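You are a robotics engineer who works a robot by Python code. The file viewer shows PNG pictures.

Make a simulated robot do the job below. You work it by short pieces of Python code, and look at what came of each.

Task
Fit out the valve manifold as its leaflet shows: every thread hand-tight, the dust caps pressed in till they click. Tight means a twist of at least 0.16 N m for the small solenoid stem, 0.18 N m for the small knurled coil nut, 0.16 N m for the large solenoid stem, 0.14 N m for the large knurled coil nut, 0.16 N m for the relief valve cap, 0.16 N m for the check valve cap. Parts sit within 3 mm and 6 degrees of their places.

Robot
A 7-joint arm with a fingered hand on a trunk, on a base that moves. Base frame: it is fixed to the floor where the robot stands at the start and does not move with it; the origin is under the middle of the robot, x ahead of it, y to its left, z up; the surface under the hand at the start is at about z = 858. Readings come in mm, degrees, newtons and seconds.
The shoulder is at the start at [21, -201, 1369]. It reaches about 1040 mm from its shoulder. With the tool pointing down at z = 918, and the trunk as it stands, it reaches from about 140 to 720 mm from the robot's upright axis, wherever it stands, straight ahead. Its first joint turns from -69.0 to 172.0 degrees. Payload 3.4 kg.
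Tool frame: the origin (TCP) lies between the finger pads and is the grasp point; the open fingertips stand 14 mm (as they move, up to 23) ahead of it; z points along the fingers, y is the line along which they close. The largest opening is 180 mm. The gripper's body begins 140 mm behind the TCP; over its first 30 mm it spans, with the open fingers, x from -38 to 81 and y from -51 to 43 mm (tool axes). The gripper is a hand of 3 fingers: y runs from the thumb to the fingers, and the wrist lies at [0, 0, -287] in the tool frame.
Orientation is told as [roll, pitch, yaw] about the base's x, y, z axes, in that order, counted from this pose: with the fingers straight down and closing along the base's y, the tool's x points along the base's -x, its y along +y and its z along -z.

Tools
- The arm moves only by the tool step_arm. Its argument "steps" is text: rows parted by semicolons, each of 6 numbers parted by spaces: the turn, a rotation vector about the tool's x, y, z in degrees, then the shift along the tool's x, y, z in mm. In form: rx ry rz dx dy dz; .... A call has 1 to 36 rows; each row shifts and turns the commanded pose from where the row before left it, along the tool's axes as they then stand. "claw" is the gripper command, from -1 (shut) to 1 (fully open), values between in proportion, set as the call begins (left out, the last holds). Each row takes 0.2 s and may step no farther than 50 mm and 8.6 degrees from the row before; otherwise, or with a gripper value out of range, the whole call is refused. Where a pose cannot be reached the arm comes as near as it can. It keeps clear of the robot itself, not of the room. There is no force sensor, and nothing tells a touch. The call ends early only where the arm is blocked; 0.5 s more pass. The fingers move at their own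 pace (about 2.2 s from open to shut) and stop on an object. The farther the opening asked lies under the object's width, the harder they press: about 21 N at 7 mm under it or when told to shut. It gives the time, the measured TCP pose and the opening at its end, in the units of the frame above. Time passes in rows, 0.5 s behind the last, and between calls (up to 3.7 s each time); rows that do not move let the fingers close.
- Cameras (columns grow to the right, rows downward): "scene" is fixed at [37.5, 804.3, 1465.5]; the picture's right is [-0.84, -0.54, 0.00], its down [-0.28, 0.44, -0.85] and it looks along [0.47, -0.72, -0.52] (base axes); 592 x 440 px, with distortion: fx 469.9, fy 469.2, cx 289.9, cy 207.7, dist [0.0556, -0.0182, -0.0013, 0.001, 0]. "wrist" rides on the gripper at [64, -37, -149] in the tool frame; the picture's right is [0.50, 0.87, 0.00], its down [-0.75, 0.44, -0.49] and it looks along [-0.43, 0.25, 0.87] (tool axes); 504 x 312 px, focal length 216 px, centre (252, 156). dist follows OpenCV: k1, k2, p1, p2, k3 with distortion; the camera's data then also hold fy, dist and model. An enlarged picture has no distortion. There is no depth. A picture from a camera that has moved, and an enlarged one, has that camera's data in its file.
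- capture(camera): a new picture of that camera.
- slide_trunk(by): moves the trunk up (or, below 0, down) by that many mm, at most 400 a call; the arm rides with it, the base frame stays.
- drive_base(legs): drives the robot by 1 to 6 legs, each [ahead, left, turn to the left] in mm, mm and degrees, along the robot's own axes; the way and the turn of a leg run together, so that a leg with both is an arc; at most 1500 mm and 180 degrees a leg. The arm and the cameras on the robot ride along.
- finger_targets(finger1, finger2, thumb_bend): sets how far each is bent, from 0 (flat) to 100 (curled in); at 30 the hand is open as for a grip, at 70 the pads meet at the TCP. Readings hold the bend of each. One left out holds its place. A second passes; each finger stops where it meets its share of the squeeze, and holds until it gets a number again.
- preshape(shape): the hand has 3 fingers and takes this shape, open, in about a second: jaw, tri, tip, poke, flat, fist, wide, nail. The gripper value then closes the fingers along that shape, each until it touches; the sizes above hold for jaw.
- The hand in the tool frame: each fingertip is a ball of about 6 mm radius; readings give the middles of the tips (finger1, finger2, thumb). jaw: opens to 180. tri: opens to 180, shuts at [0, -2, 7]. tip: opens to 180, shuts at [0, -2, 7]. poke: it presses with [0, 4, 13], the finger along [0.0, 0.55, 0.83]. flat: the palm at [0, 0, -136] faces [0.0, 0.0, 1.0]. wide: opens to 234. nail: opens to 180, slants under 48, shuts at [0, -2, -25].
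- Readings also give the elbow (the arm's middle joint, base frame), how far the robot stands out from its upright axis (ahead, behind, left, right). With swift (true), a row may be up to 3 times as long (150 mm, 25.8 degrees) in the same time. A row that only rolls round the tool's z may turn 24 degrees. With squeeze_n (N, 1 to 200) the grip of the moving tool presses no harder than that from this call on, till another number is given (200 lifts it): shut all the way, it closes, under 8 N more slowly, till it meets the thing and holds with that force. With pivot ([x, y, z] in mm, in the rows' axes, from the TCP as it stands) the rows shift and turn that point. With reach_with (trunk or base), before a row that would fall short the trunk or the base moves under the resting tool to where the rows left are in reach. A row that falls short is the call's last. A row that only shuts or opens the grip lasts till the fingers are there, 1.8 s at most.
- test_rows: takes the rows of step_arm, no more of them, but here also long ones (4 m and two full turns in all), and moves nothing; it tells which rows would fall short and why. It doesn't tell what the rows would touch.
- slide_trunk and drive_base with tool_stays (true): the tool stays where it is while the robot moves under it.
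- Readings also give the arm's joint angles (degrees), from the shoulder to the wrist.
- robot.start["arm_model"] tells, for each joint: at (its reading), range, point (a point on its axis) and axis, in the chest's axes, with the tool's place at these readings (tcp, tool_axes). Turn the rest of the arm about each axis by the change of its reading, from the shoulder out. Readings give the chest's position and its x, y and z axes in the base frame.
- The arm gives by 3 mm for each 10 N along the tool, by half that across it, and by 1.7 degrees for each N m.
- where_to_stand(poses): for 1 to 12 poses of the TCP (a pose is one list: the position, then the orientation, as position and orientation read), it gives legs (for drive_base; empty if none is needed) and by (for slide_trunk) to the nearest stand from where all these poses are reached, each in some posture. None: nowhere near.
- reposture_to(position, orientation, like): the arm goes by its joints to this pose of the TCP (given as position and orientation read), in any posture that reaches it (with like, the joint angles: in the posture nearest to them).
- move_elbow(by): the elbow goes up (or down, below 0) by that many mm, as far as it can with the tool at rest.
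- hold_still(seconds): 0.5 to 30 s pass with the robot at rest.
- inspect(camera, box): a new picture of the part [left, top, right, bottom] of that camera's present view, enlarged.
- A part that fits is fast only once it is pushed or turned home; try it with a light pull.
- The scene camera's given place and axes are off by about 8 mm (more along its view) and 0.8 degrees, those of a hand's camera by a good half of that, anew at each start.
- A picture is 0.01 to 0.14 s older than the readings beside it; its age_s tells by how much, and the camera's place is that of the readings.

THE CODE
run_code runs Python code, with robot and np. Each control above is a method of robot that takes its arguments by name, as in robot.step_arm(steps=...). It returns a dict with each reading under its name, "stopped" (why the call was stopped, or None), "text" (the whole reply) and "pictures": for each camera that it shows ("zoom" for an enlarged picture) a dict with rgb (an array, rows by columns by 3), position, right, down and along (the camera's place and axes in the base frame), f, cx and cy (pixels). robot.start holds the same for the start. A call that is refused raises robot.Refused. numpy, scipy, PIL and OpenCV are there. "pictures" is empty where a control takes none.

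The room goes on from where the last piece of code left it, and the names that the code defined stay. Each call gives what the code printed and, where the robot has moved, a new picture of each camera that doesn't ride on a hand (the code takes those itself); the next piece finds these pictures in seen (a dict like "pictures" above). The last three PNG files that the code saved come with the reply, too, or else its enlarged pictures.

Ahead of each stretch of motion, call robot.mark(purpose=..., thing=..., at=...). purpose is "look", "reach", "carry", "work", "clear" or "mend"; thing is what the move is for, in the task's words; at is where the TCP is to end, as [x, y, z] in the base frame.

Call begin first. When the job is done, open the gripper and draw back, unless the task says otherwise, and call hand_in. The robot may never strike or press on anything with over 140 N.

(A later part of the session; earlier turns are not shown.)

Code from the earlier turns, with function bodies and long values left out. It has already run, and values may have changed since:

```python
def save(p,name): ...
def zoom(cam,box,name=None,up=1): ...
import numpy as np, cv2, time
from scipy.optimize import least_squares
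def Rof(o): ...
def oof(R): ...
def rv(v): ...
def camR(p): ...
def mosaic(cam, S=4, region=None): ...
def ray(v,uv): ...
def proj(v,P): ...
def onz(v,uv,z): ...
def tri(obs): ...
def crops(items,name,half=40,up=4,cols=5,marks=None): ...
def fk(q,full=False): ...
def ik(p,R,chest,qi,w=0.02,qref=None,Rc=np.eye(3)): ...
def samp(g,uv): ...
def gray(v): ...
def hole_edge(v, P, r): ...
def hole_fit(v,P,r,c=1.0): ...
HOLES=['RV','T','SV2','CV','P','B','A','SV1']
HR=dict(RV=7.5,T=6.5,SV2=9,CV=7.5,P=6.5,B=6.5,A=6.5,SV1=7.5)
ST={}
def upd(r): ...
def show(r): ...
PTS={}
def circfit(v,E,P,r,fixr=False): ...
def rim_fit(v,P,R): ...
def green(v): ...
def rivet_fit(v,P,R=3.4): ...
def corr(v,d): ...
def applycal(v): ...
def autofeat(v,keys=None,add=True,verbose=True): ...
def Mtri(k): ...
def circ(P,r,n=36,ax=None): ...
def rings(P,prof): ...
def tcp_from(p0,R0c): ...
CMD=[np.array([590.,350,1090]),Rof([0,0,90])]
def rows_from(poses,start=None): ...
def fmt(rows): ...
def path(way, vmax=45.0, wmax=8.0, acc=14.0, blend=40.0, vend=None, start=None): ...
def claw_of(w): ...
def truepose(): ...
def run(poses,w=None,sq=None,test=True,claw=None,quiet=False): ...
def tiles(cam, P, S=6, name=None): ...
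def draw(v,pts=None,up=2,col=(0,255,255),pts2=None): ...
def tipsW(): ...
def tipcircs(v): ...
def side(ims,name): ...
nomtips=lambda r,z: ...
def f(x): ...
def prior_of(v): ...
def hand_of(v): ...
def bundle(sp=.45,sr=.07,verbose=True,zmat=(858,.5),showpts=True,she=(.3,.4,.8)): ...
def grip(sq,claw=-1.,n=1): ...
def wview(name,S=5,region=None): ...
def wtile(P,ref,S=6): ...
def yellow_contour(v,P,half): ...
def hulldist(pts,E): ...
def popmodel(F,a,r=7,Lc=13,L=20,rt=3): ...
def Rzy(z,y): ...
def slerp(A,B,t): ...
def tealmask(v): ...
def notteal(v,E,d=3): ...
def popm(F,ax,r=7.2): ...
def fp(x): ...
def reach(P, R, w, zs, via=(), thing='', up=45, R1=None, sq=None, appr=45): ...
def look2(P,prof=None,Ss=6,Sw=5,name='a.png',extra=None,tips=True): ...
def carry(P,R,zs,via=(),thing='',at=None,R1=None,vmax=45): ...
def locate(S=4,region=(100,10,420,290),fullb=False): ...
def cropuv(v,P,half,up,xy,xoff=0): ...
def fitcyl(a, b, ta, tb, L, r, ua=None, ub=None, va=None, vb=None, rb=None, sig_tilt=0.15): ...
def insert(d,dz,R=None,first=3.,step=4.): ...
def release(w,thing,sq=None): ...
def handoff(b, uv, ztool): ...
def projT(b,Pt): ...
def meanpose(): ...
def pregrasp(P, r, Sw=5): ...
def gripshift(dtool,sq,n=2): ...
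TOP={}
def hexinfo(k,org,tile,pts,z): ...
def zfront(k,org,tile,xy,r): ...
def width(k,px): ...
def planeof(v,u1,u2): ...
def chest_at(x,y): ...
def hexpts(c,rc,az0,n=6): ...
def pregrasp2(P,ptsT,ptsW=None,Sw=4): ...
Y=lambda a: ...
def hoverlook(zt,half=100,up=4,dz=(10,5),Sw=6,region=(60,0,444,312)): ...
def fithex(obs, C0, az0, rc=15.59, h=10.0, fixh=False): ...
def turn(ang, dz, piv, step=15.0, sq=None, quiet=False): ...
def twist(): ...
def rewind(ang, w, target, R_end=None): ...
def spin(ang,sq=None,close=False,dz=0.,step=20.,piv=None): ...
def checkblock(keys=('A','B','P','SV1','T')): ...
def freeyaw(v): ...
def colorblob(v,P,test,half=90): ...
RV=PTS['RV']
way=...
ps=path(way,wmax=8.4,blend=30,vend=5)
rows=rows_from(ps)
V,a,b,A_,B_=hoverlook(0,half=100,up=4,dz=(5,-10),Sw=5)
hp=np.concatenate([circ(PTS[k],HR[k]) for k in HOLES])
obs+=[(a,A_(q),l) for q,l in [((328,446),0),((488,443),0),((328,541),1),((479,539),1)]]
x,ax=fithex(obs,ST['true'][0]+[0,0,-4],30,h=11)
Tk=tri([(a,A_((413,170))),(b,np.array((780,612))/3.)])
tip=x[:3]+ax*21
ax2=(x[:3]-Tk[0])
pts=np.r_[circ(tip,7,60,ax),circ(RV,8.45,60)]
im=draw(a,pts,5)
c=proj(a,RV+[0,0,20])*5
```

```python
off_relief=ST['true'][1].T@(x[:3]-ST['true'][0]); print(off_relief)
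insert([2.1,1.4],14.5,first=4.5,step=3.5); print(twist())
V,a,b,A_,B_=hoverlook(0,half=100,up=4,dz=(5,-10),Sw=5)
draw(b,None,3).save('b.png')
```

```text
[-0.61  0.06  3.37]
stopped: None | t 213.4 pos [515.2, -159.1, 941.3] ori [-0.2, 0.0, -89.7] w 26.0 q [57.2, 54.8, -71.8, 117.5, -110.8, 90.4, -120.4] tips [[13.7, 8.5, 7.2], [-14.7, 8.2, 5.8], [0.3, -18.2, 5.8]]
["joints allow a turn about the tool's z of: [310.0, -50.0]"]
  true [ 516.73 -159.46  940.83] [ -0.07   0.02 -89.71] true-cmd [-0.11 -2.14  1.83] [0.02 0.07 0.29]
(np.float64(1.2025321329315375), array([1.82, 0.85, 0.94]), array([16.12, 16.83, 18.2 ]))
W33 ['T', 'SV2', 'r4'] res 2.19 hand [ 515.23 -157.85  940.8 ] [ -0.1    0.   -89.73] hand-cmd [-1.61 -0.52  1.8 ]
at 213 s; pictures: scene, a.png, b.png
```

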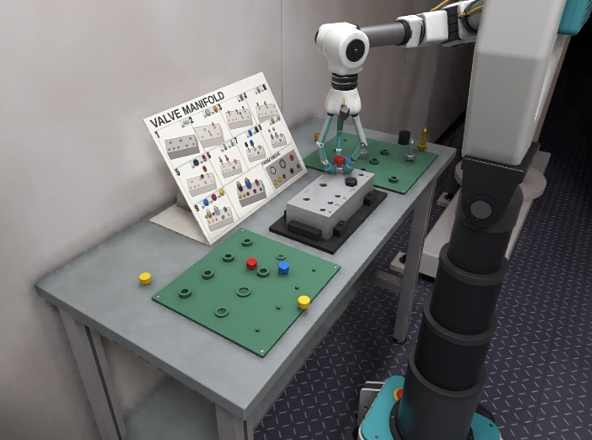

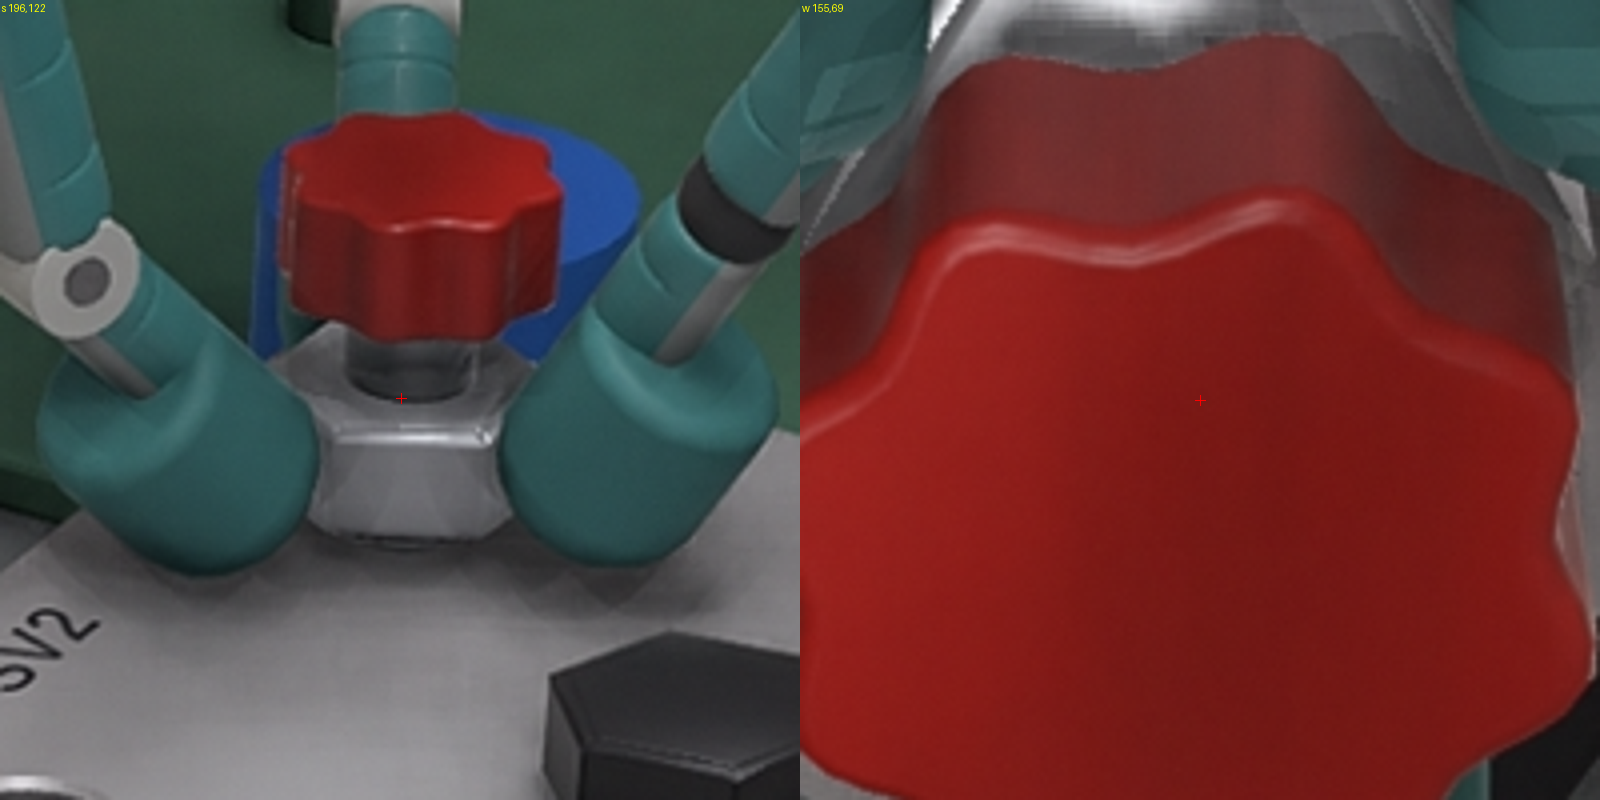

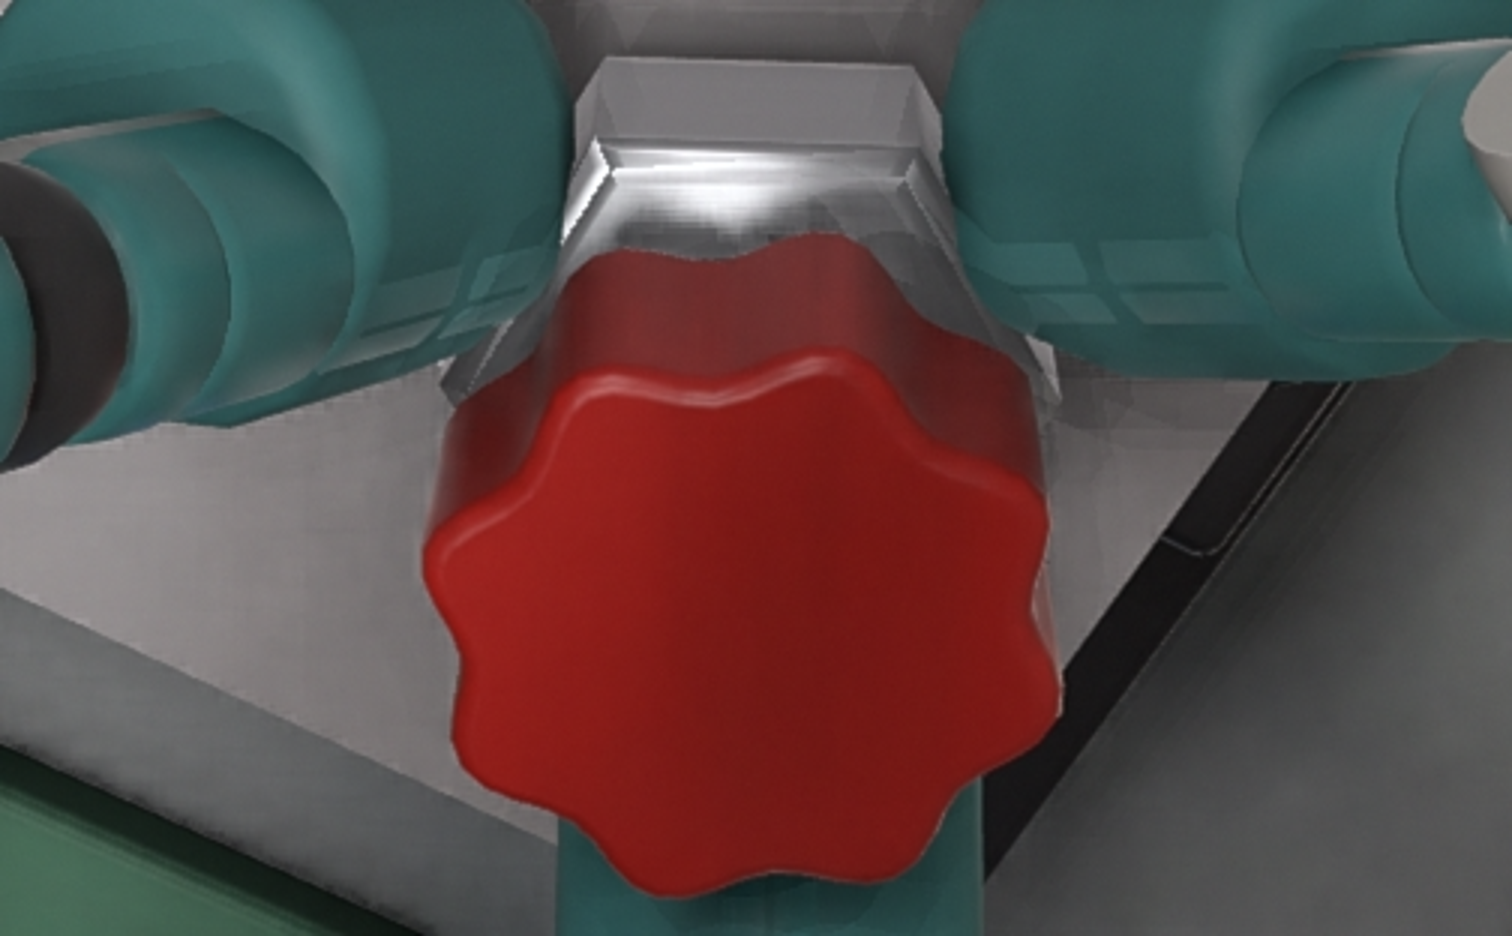

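```python
robot.mark(purpose='work',thing='relief valve cap',at=[float(RV[0]),float(RV[1]),937.])
spin(290,sq=14,dz=.8,piv=np.array([-.7,-.2]))
V=locate(region=(60,0,444,312)); a=tiles('scene',RV+[0,0,15],6); b=wtile(RV+[0,0,25],V,5)
side([draw(a,None,1.5),draw(b,None,2)],'a.png')
```

```text
spin 290 stopped None t 217.4 pos [516.2, -158.2, 940.1] yaw -19.7 cmdyaw -20.0 cmdz 938.2 w 27.1 q [32.5, 46.1, -40.5, 118.4, -122.4, 107.1, 160.4] twist -0.2 [-2.37  0.85  0.94] [16.82 16.83 18.2 ]
W34 ['T', 'P', 'SV1', 'r5'] res 2.32 hand [ 514.51 -158.33  939.18] [ -0.17   0.07 -19.67] hand-cmd [-1.55 -0.73  0.98]
at 217 s; pictures: scene, a.png
```

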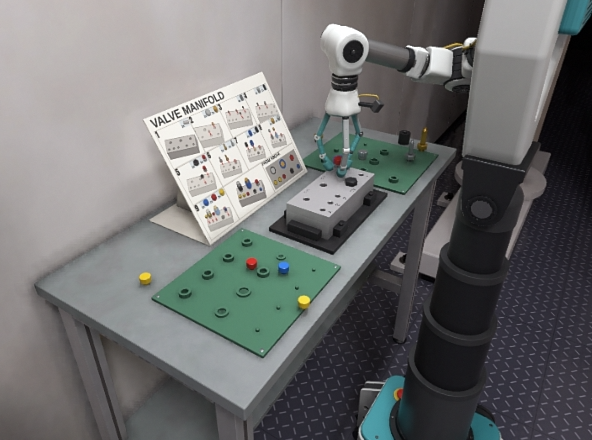

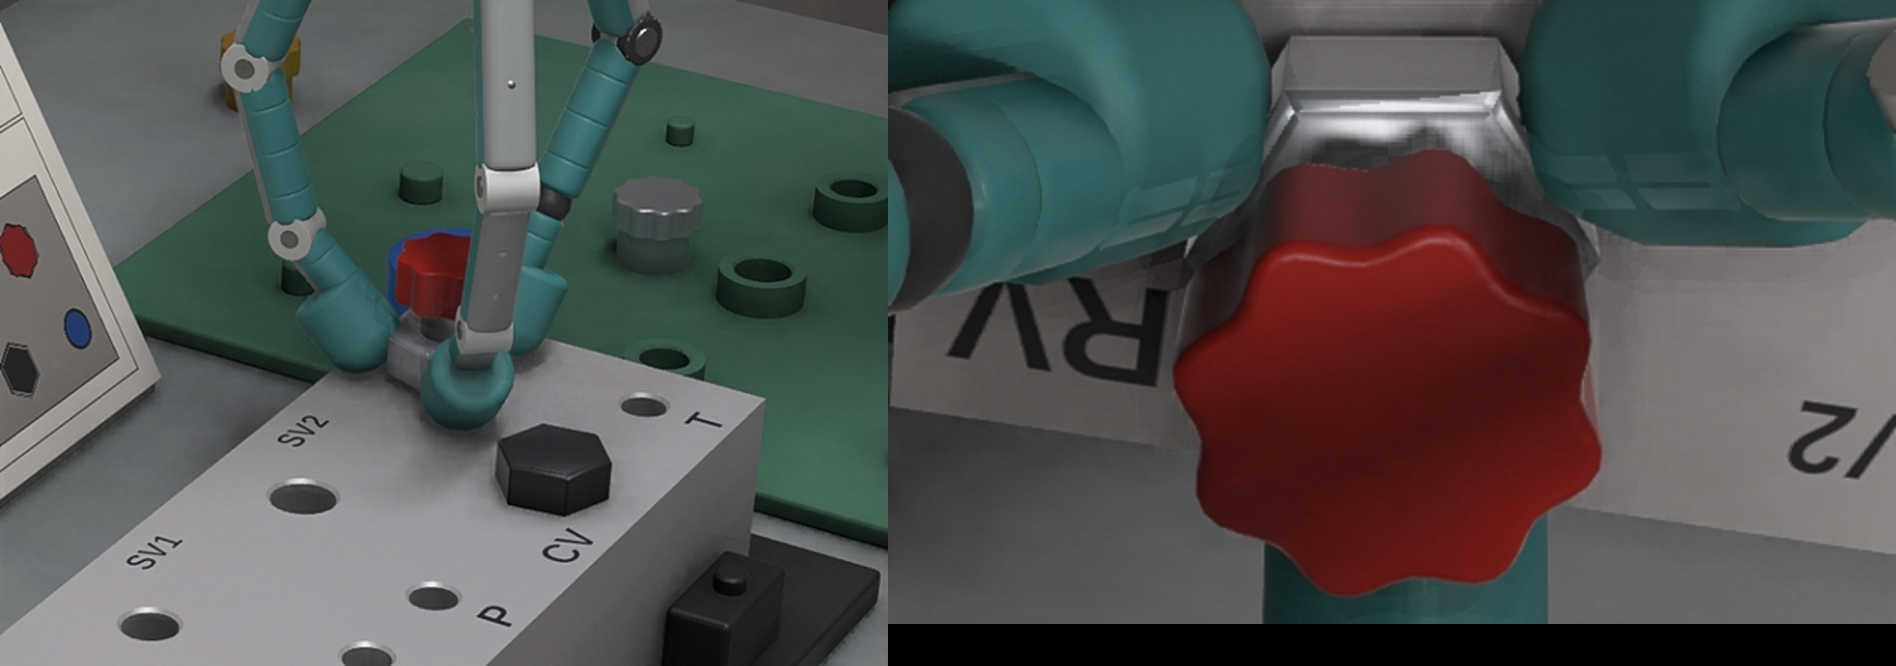

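```python
def gapw(b,H,bot,rc=15.59):
    Q=np.array
    def f(x):
        t=np.radians(x[1]+np.array([0,60])); c=np.stack([H[0]+rc*np.cos(t),H[1]+rc*np.sin(t),np.ones(2)*(H[2]+x[0])],1); return c
    best=None
    for az in range(0,360,30):
        for perm in ([0,1],[1,0]):
            s=least_squares(lambda x:(proj(b,f(x))-Q(bot)[perm]).ravel(),[2,az],bounds=([-3,-400],[12,800]))
            if best is None or s.cost<best.cost: best=s
    print('gap %.2f az %.1f res %.2f'%(best.x[0],best.x[1]%60,np.abs(best.fun).max())); return best.x
gapw(b,RV,[((1290-888)/2,37/2),((1498-888)/2,38/2)])
tg=np.r_[RV[:2]+[1.5,.6],939.8]
rewind(300,40,tg)
V=locate(region=(60,0,444,312)); a=tiles('scene',RV+[0,0,15],6); b=wtile(RV+[0,0,25],V,5)
side([draw(a,None,1.5),draw(b,None,2)],'a.png')
```

```text
gap 2.84 az 40.6 res 2.38
stopped: None | t 222.1 pos [516.4, -159.4, 939.8] ori [0.2, 0.0, -80.0] w 38.7 q [60.1, 55.4, -75.6, 117.6, -110.1, 88.2, -129.5] tips [[22.7, 11.6, 6.5], [-23.2, 13.6, 8.2], [0.4, -25.1, 6.7]]
["joints allow a turn about the tool's z of: [320.0, -40.0]"]
W35 ['T', 'SV2', 'r2', 'r3', 'r4'] res 1.49 hand [ 515.71 -158.53  940.12] [  0.15   0.02 -79.96] hand-cmd [-0.53 -0.41  0.32]
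at 222 s; pictures: scene, a.png
```

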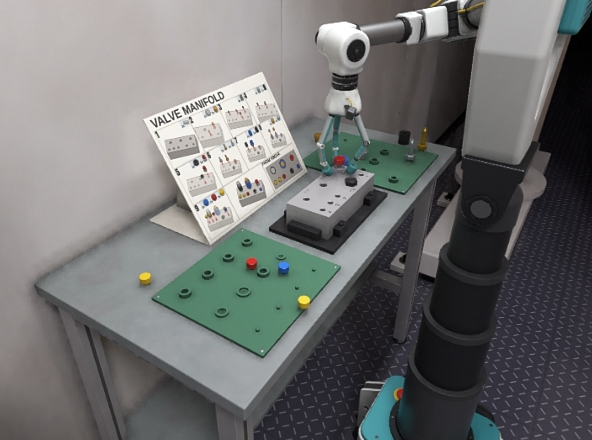

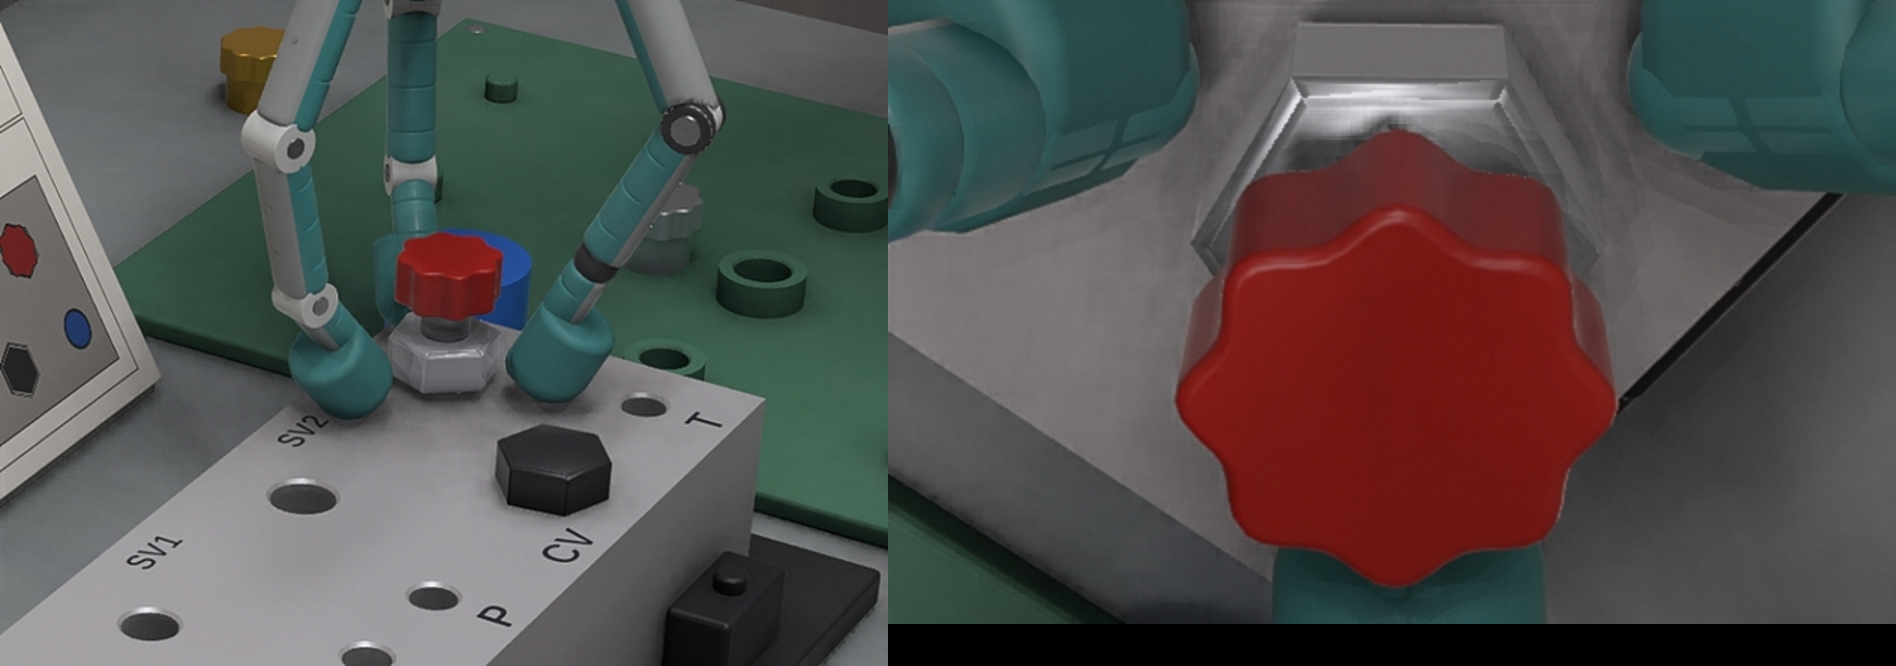

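```python
g=gapw(b,RV,[((1299-888)/2,23/2),((1502-888)/2,24/2)])
spin(300,sq=14,close=True,dz=.7)
V=locate(region=(60,0,444,312)); a=tiles('scene',RV+[0,0,15],6); b=wtile(RV+[0,0,25],V,5)
side([draw(a,None,1.5),draw(b,None,2)],'a.png')
```

```text
gap 2.64 az 39.6 res 1.39
spin 300 stopped None t 226.9 pos [516.5, -157.9, 938.0] yaw -19.6 cmdyaw -20.0 cmdz 939.1 w 24.1 q [31.9, 45.9, -39.9, 118.5, -122.9, 107.2, 160.1] twist -1.8 [-3.85 -1.68  0.  ] [18.38 16.57 18.  ]
W36 ['T', 'P', 'r5', 'r4'] res 2.28 hand [ 515.28 -158.69  938.67] [ -0.12  -0.02 -19.74] hand-cmd [-0.96 -0.56 -0.43]
at 227 s; pictures: scene, a.png
```

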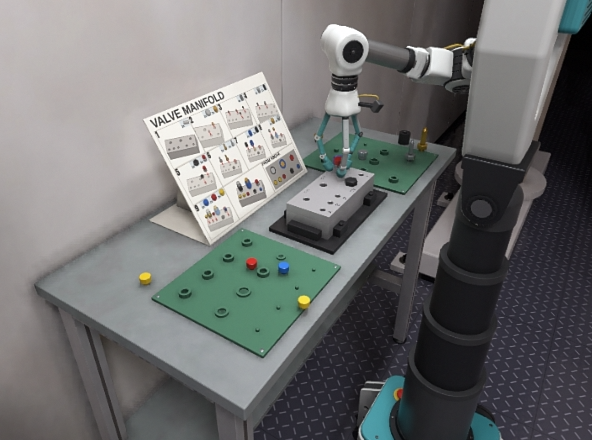

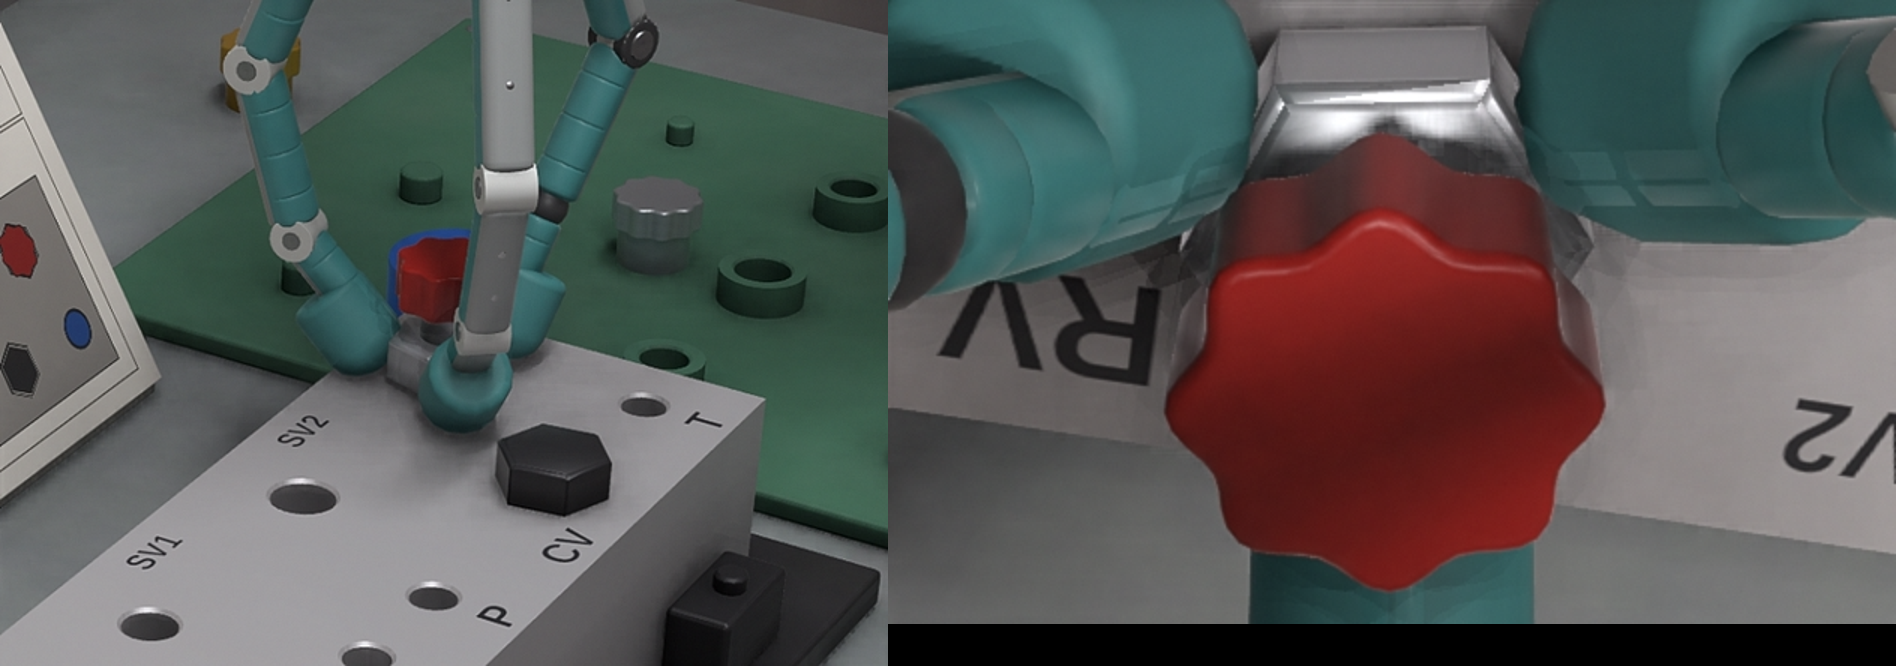

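```python
g=gapw(b,RV,[((1279-888)/2,29/2),((1485-888)/2,26/2)])
rewind(300,40,np.r_[RV[:2]+[1.0,.5],938.2])
V=locate(region=(60,0,444,312)); a=tiles('scene',RV+[0,0,15],6); b=wtile(RV+[0,0,22],V,5)
im=draw(a,None,4); c=proj(a,RV+[0,0,12])*4
side([im.crop((c[0]-400,c[1]-330,c[0]+400,c[1]+300)),draw(b,None,2)],'a.png'); print(c-[400,330])
```

```text
gap 1.33 az 42.2 res 2.29
stopped: None | t 231.6 pos [516.3, -158.0, 937.4] ori [0.1, 0.2, -79.9] w 39.8 q [59.6, 55.4, -75.6, 117.3, -110.3, 87.8, -129.8] tips [[23.2, 12.6, 6.4], [-22.0, 12.7, 7.1], [-0.4, -26.2, 7.6]]
["joints allow a turn about the tool's z of: [320.0, -40.0]"]
W37 ['T', 'SV2', 'r2', 'r4'] res 1.22 hand [ 515.27 -158.84  937.56] [  0.07   0.21 -79.96] hand-cmd [-0.47 -0.61 -0.64]
[785.22 582.65]
at 232 s; pictures: scene, a.png
```

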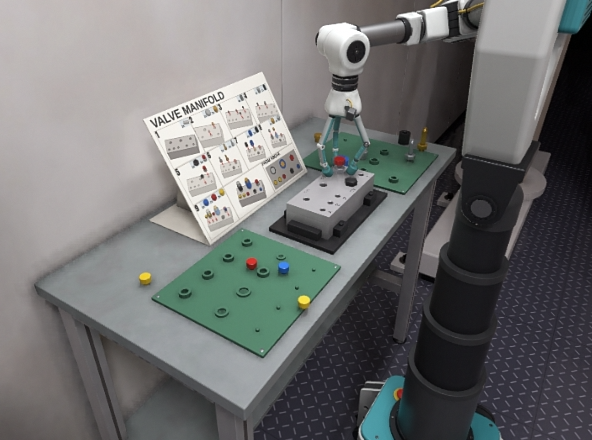

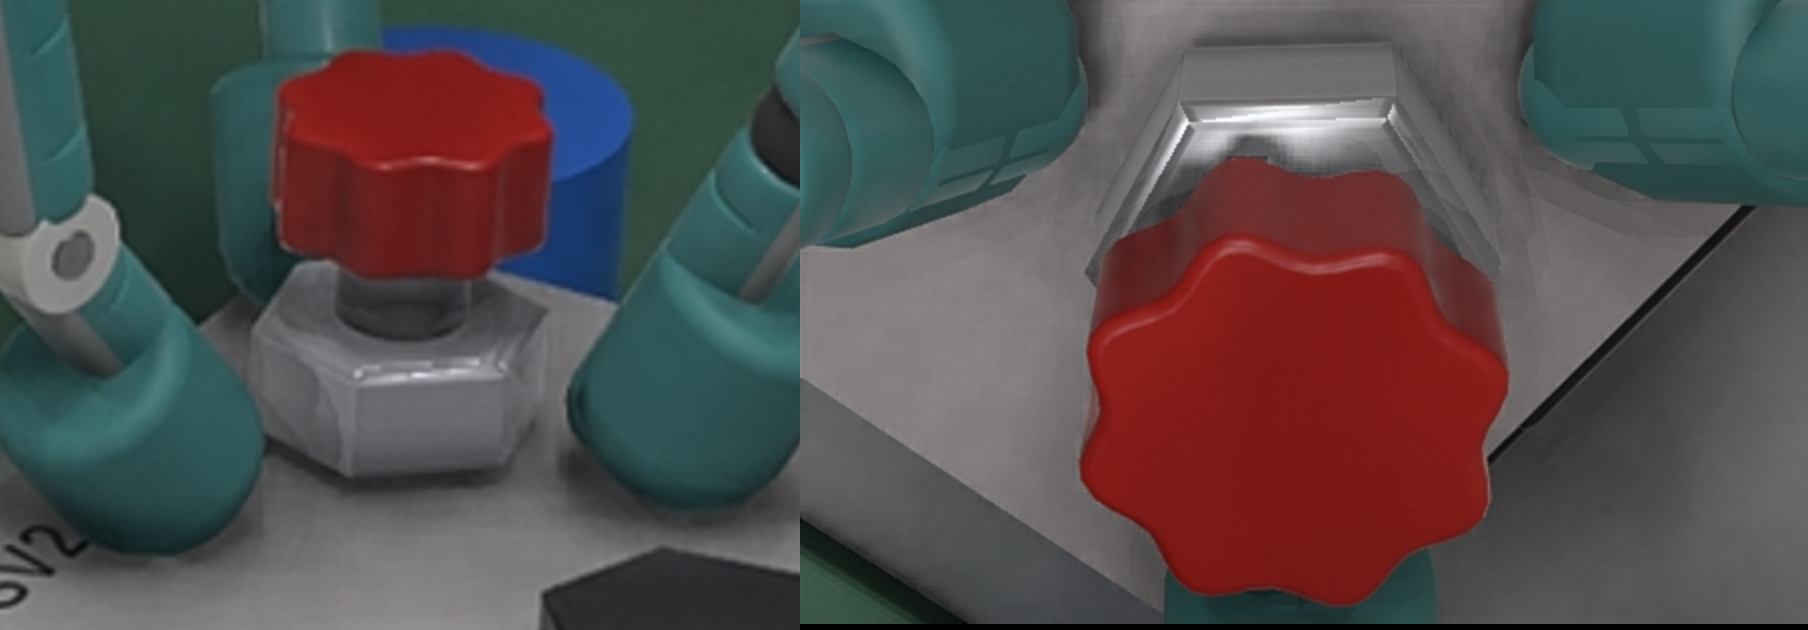

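```python
g=gapw(b,RV,[((1185-800)/2,47/2),((1391-800)/2,44/2)])
def lag(): return (ST['orientation'][2]-oof(CMD[1])[2]+180)%360-180
spin(220,sq=14,close=True,dz=.4); print('lag',lag())
for i in range(2):
    if twist()[0]<-4 or lag()>.55: break
    spin(42); print('lag',lag())
V=locate(region=(60,0,444,312)); a=tiles('scene',RV+[0,0,15],6); b=wtile(RV+[0,0,22],V,5)
im=draw(a,None,4); c=proj(a,RV+[0,0,12])*4
side([im.crop((c[0]-400,c[1]-330,c[0]+400,c[1]+300)),draw(b,None,2)],'a.png')
```

```text
gap 1.64 az 41.7 res 1.85
spin 220 stopped None t 235.6 pos [516.3, -159.1, 936.8] yaw 60.3 cmdyaw 60.0 cmdz 937.8 w 23.9 q [40.7, 51.0, -52.0, 117.9, -117.4, 99.6, 84.3] twist -1.1 [ 3.06 -4.71 -1.78] [17.78 18.61 16.11]
lag 0.30000000000001137
spin 42 stopped None t 237.9 pos [516.3, -159.1, 936.7] yaw 18.2 cmdyaw 18.0 cmdz 937.8 w 24.3 q [36.1, 48.7, -45.9, 118.1, -119.9, 103.2, 124.4] twist -1.1 [ 3.06 -4.71 -1.78] [17.78 18.61 16.11]
lag 0.20000000000001705
spin 42 stopped None t 239.5 pos [516.1, -158.7, 936.9] yaw -23.8 cmdyaw -24.0 cmdz 937.8 w 24.0 q [32.0, 46.0, -40.4, 118.5, -122.9, 107.0, 164.4] twist 0.9 [ 3.06 -0.23  0.  ] [17.78 17.48 18.  ]
lag 0.20000000000001705
W38 ['T', 'P'] res 1.57 hand [ 514.42 -158.98  936.61] [ -0.17   0.02 -23.83] hand-cmd [-1.32 -0.75 -1.19]
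at 240 s; pictures: scene, a.png
```

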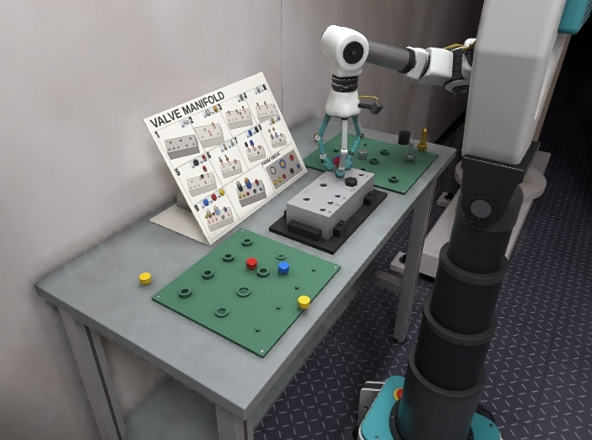

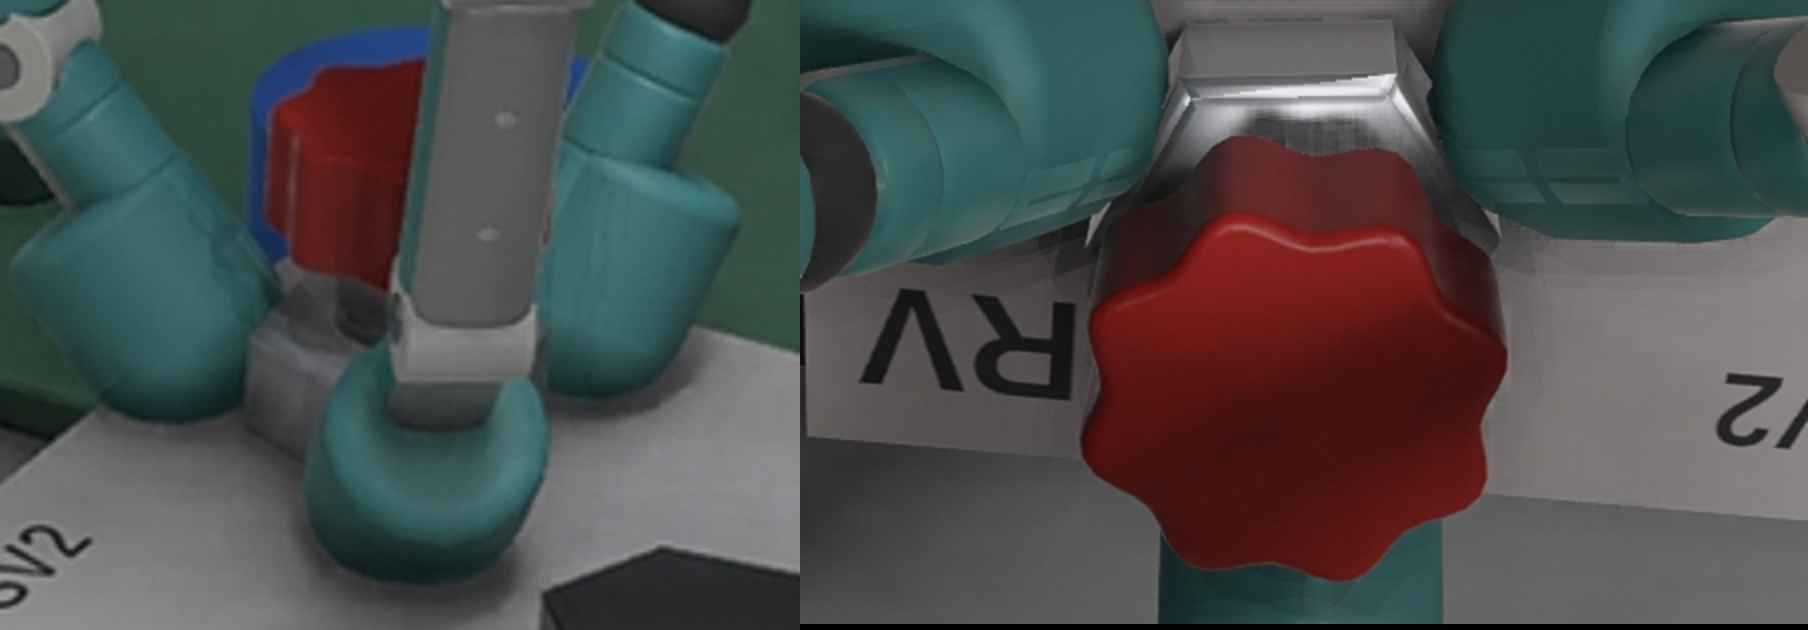

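```python
g=gapw(b,RV,[((1186-800)/2,23/2),((1392-800)/2,20/2)])
rewind(240,40,np.r_[RV[:2]+[1.0,.6],937.7])
spin(55,sq=14,close=True,dz=.2); print('lag',lag())
for i in range(4):
    if twist()[0]<-4 or lag()>.55: break
    spin(40); print('lag',lag())
V=locate(region=(60,0,444,312)); a=tiles('scene',RV+[0,0,15],6); b=wtile(RV+[0,0,22],V,5)
im=draw(a,None,4); c=proj(a,RV+[0,0,12])*4
side([im.crop((c[0]-400,c[1]-330,c[0]+400,c[1]+300)),draw(b,None,2)],'a.png')
```

```text
gap 0.19 az 38.1 res 2.18
stopped: None | t 243.8 pos [515.8, -158.6, 937.8] ori [0.0, 0.1, -143.8] w 40.9 q [55.5, 54.7, -70.4, 117.5, -111.8, 90.6, -66.7] tips [[21.5, 13.4, 8.5], [-22.7, 13.8, 6.8], [0.1, -25.7, 7.5]]
["joints allow a turn about the tool's z of: [250.0, -110.0]"]
spin 55 stopped None t 246.6 pos [516.5, -158.8, 937.7] yaw 161.3 cmdyaw 161.0 cmdz 937.5 w 26.2 q [50.6, 53.9, -64.4, 117.4, -113.3, 93.3, -13.4] twist -0.6 [ 1.76 -1.53 -2.01] [17.29 19.12 17.11]
lag 0.3000000000000398
spin 40 stopped None t 247.9 pos [515.2, -157.9, 936.9] yaw 121.4 cmdyaw 121.0 cmdz 937.5 w 25.7 q [46.8, 52.9, -59.7, 117.6, -114.7, 95.9, 25.4] twist -2.7 [-4.57 -1.53 -2.01] [15.83 19.12 17.11]
lag 0.4000000000000341
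spin 40 stopped None t 249.0 pos [516.4, -159.8, 935.1] yaw 81.1 cmdyaw 81.0 cmdz 937.5 w 25.6 q [43.9, 51.9, -56.0, 117.7, -116.1, 97.9, 64.7] twist -2.0 [-4.57  0.71 -2.01] [15.83 18.8  17.11]
lag 0.10000000000002274
spin 40 stopped None t 250.2 pos [516.1, -158.8, 938.3] yaw 41.4 cmdyaw 41.0 cmdz 937.5 w 25.4 q [39.7, 50.3, -50.6, 118.1, -118.2, 100.7, 103.1] twist -5.1 [-6.58 -6.8  -2.01] [17.11 17.36 17.11]
lag 0.4000000000000341
W39 ['T', 'SV2', 'P', 'B', 'A', 'SV1'] res 2.15 hand [ 515.2  -159.38  937.11] [ 0.01 -0.08 41.36] hand-cmd [-0.54 -1.25 -0.39]
at 250 s; pictures: scene, a.png
```

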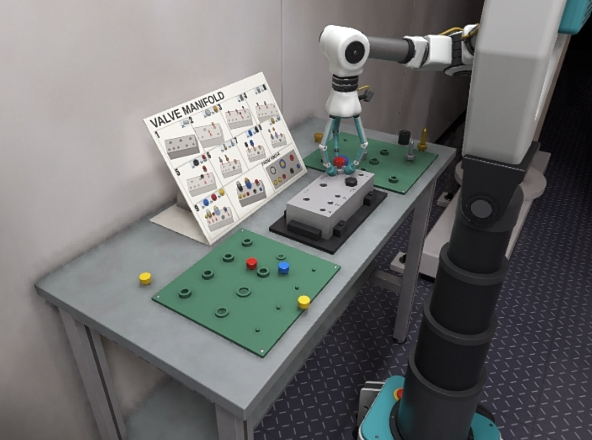

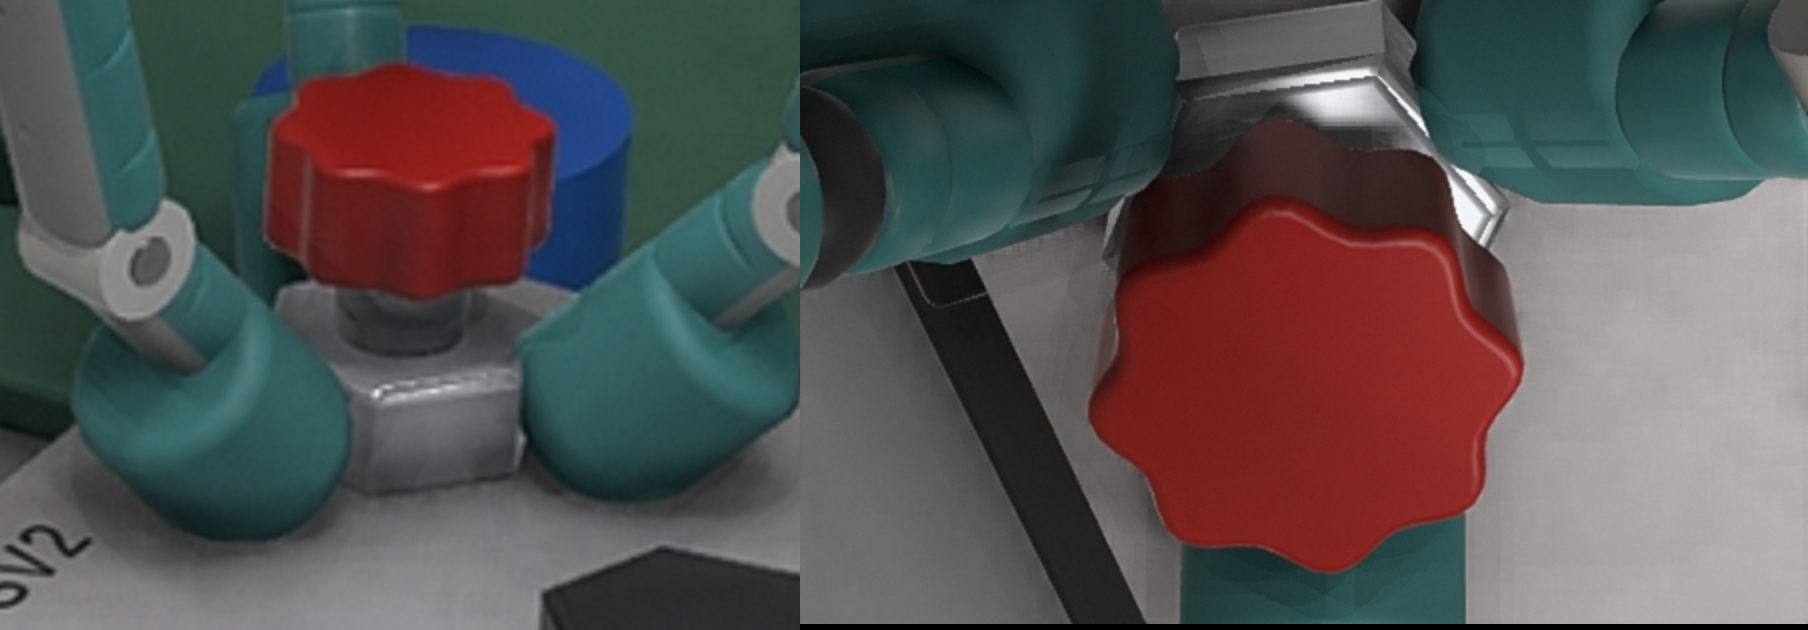

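```python
spin(18,step=10); print('lag',lag(), 'true yaw', oof(ST['true'][1]))
V=locate(region=(60,0,444,312)); print(freeyaw(V)); a=tiles('scene',RV+[0,0,15],6); b=wtile(RV+[0,0,18],V,5)
im=draw(a,None,4); c=proj(a,RV+[0,0,12])*4
side([im.crop((c[0]-400,c[1]-330,c[0]+400,c[1]+300)),draw(b,None,2)],'a.png')
```

```text
spin 18 stopped None t 251.5 pos [516.2, -158.5, 938.2] yaw 23.8 cmdyaw 23.0 cmdz 937.5 w 25.7 q [37.9, 49.2, -48.1, 117.9, -119.1, 102.3, 119.6] twist -5.1 [-9.21 -6.8   0.63] [16.9  17.36 18.1 ]
lag 0.8000000000000398 true yaw [ 0.1   0.18 23.88]
W40 ['T', 'SV2', 'SV1', 'r5', 'r4'] res 4.76 hand [ 515.13 -159.03  936.79] [ 0.16  0.14 23.89] hand-cmd [-0.62 -0.9  -0.71]
(array([ 515.14, -159.04,  936.79]), array([ 0.17,  0.15, 23.9 ]), np.float64(0.5923192818463576))
at 251 s; pictures: scene, a.png
```

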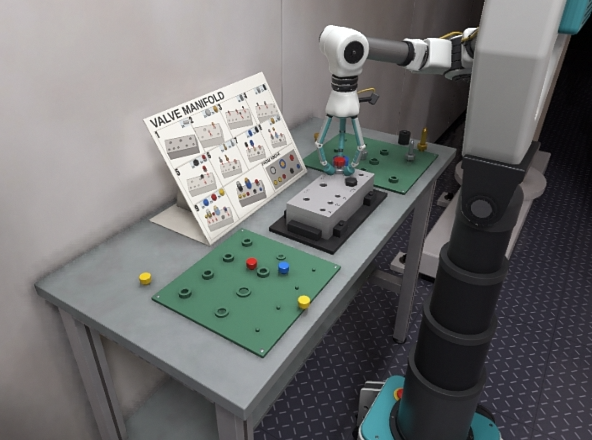

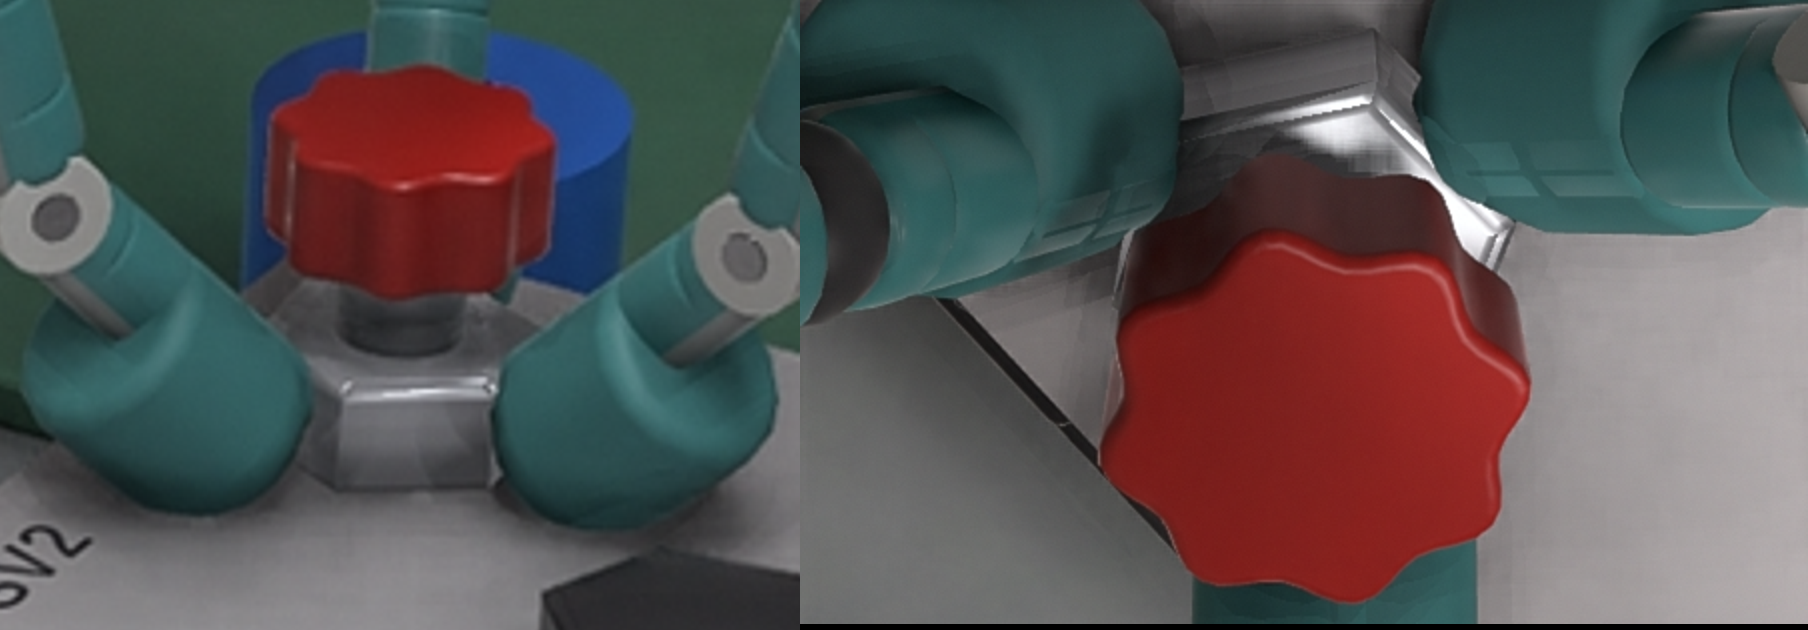

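```python
y0=freeyaw(V)[1][2]
release(46,'relief valve cap')
V=locate(region=(60,0,444,312)); y1=freeyaw(V)[1][2]; print(y0,y1,'torque',(y0-y1)/1.7)
print({k:TOP[k] for k in TOP})
a=tiles('scene',TOP['stemS']-[0,0,25],6); draw(a,None,2).save('a.png')
```

```text
stopped: None | t 253.6 pos [514.8, -158.6, 937.2] ori [0.2, 0.1, 23.4] w 47.2 q [37.7, 49.4, -48.0, 117.9, -119.0, 102.1, 119.8] tips [[25.9, 14.1, 6.3], [-25.6, 14.9, 7.8], [0.5, -30.1, 7.6]]
["joints allow a turn about the tool's z of: [60.0, -300.0]"]
W41 ['T', 'SV2', 'P', 'SV1', 'r4'] res 3.01 hand [ 515.35 -158.6   936.78] [ 0.22  0.08 23.52] hand-cmd [-0.4  -0.47 -0.72]
23.89768492068834 23.52771128129548 torque 0.2176315525840355
{'relief': array([ 802.57, -419.95,  895.88]), 'nutB': array([ 736.96, -438.78,  873.35]), 'nutS': array([ 554.27, -386.08,  881.24]), 'coilB': array([ 566.19, -268.49,  901.5 ]), 'coilK': array([ 501.62, -579.76,  885.55]), 'stemS': array([ 432.  , -447.89,  923.21]), 'stemB': array([ 427.28, -536.29,  932.5 ]), 'check': array([ 448.36, -366.48,  879.63])}
at 254 s; pictures: scene, a.png
```

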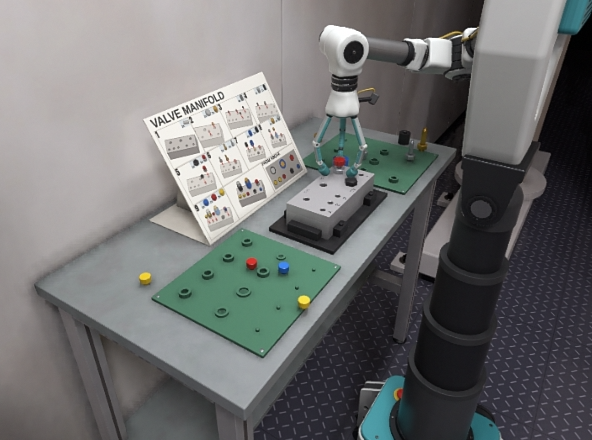

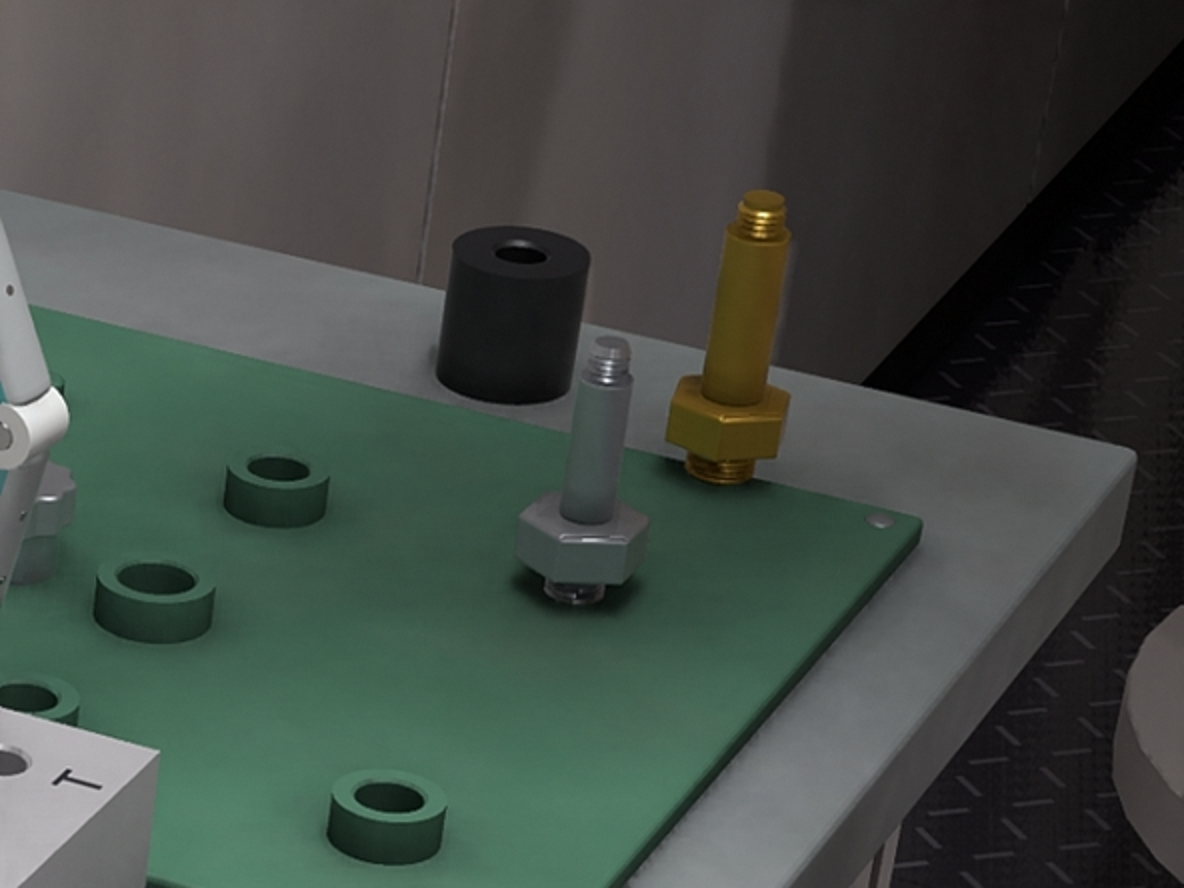

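```python
robot.mark(purpose='work',thing='relief valve cap',at=[float(RV[0]),float(RV[1]),937.])
spin(14,sq=16,close=True,step=8); print('lag',lag(), 'true yaw', oof(ST['true'][1]))
V=locate(region=(60,0,444,312)); print(freeyaw(V)); a=tiles('scene',RV+[0,0,15],6); b=wtile(RV+[0,0,18],V,5)
im=draw(a,None,4); c=proj(a,RV+[0,0,12])*4
side([im.crop((c[0]-400,c[1]-330,c[0]+400,c[1]+300)),draw(b,None,2)],'a.png')
```

```text
spin 14 stopped None t 255.4 pos [516.1, -159.6, 936.6] yaw 9.9 cmdyaw 9.0 cmdz 937.5 w 24.6 q [36.1, 48.7, -45.8, 117.9, -120.0, 103.1, 132.5] twist -9.5 [-10.78 -16.19  -1.59] [20.65 17.04 18.01]
lag 0.9000000000000341 true yaw [0.19 0.07 9.84]
W42 ['T', 'SV2', 'B', 'A'] res 4.23 hand [ 517.09 -159.54  936.38] [0.13 0.06 9.88] hand-cmd [ 1.34 -1.41 -1.12]
(array([ 517.1 , -159.52,  936.26]), array([0.17, 0.07, 9.88]), np.float64(0.46831605343729965))
at 255 s; pictures: scene, a.png
```

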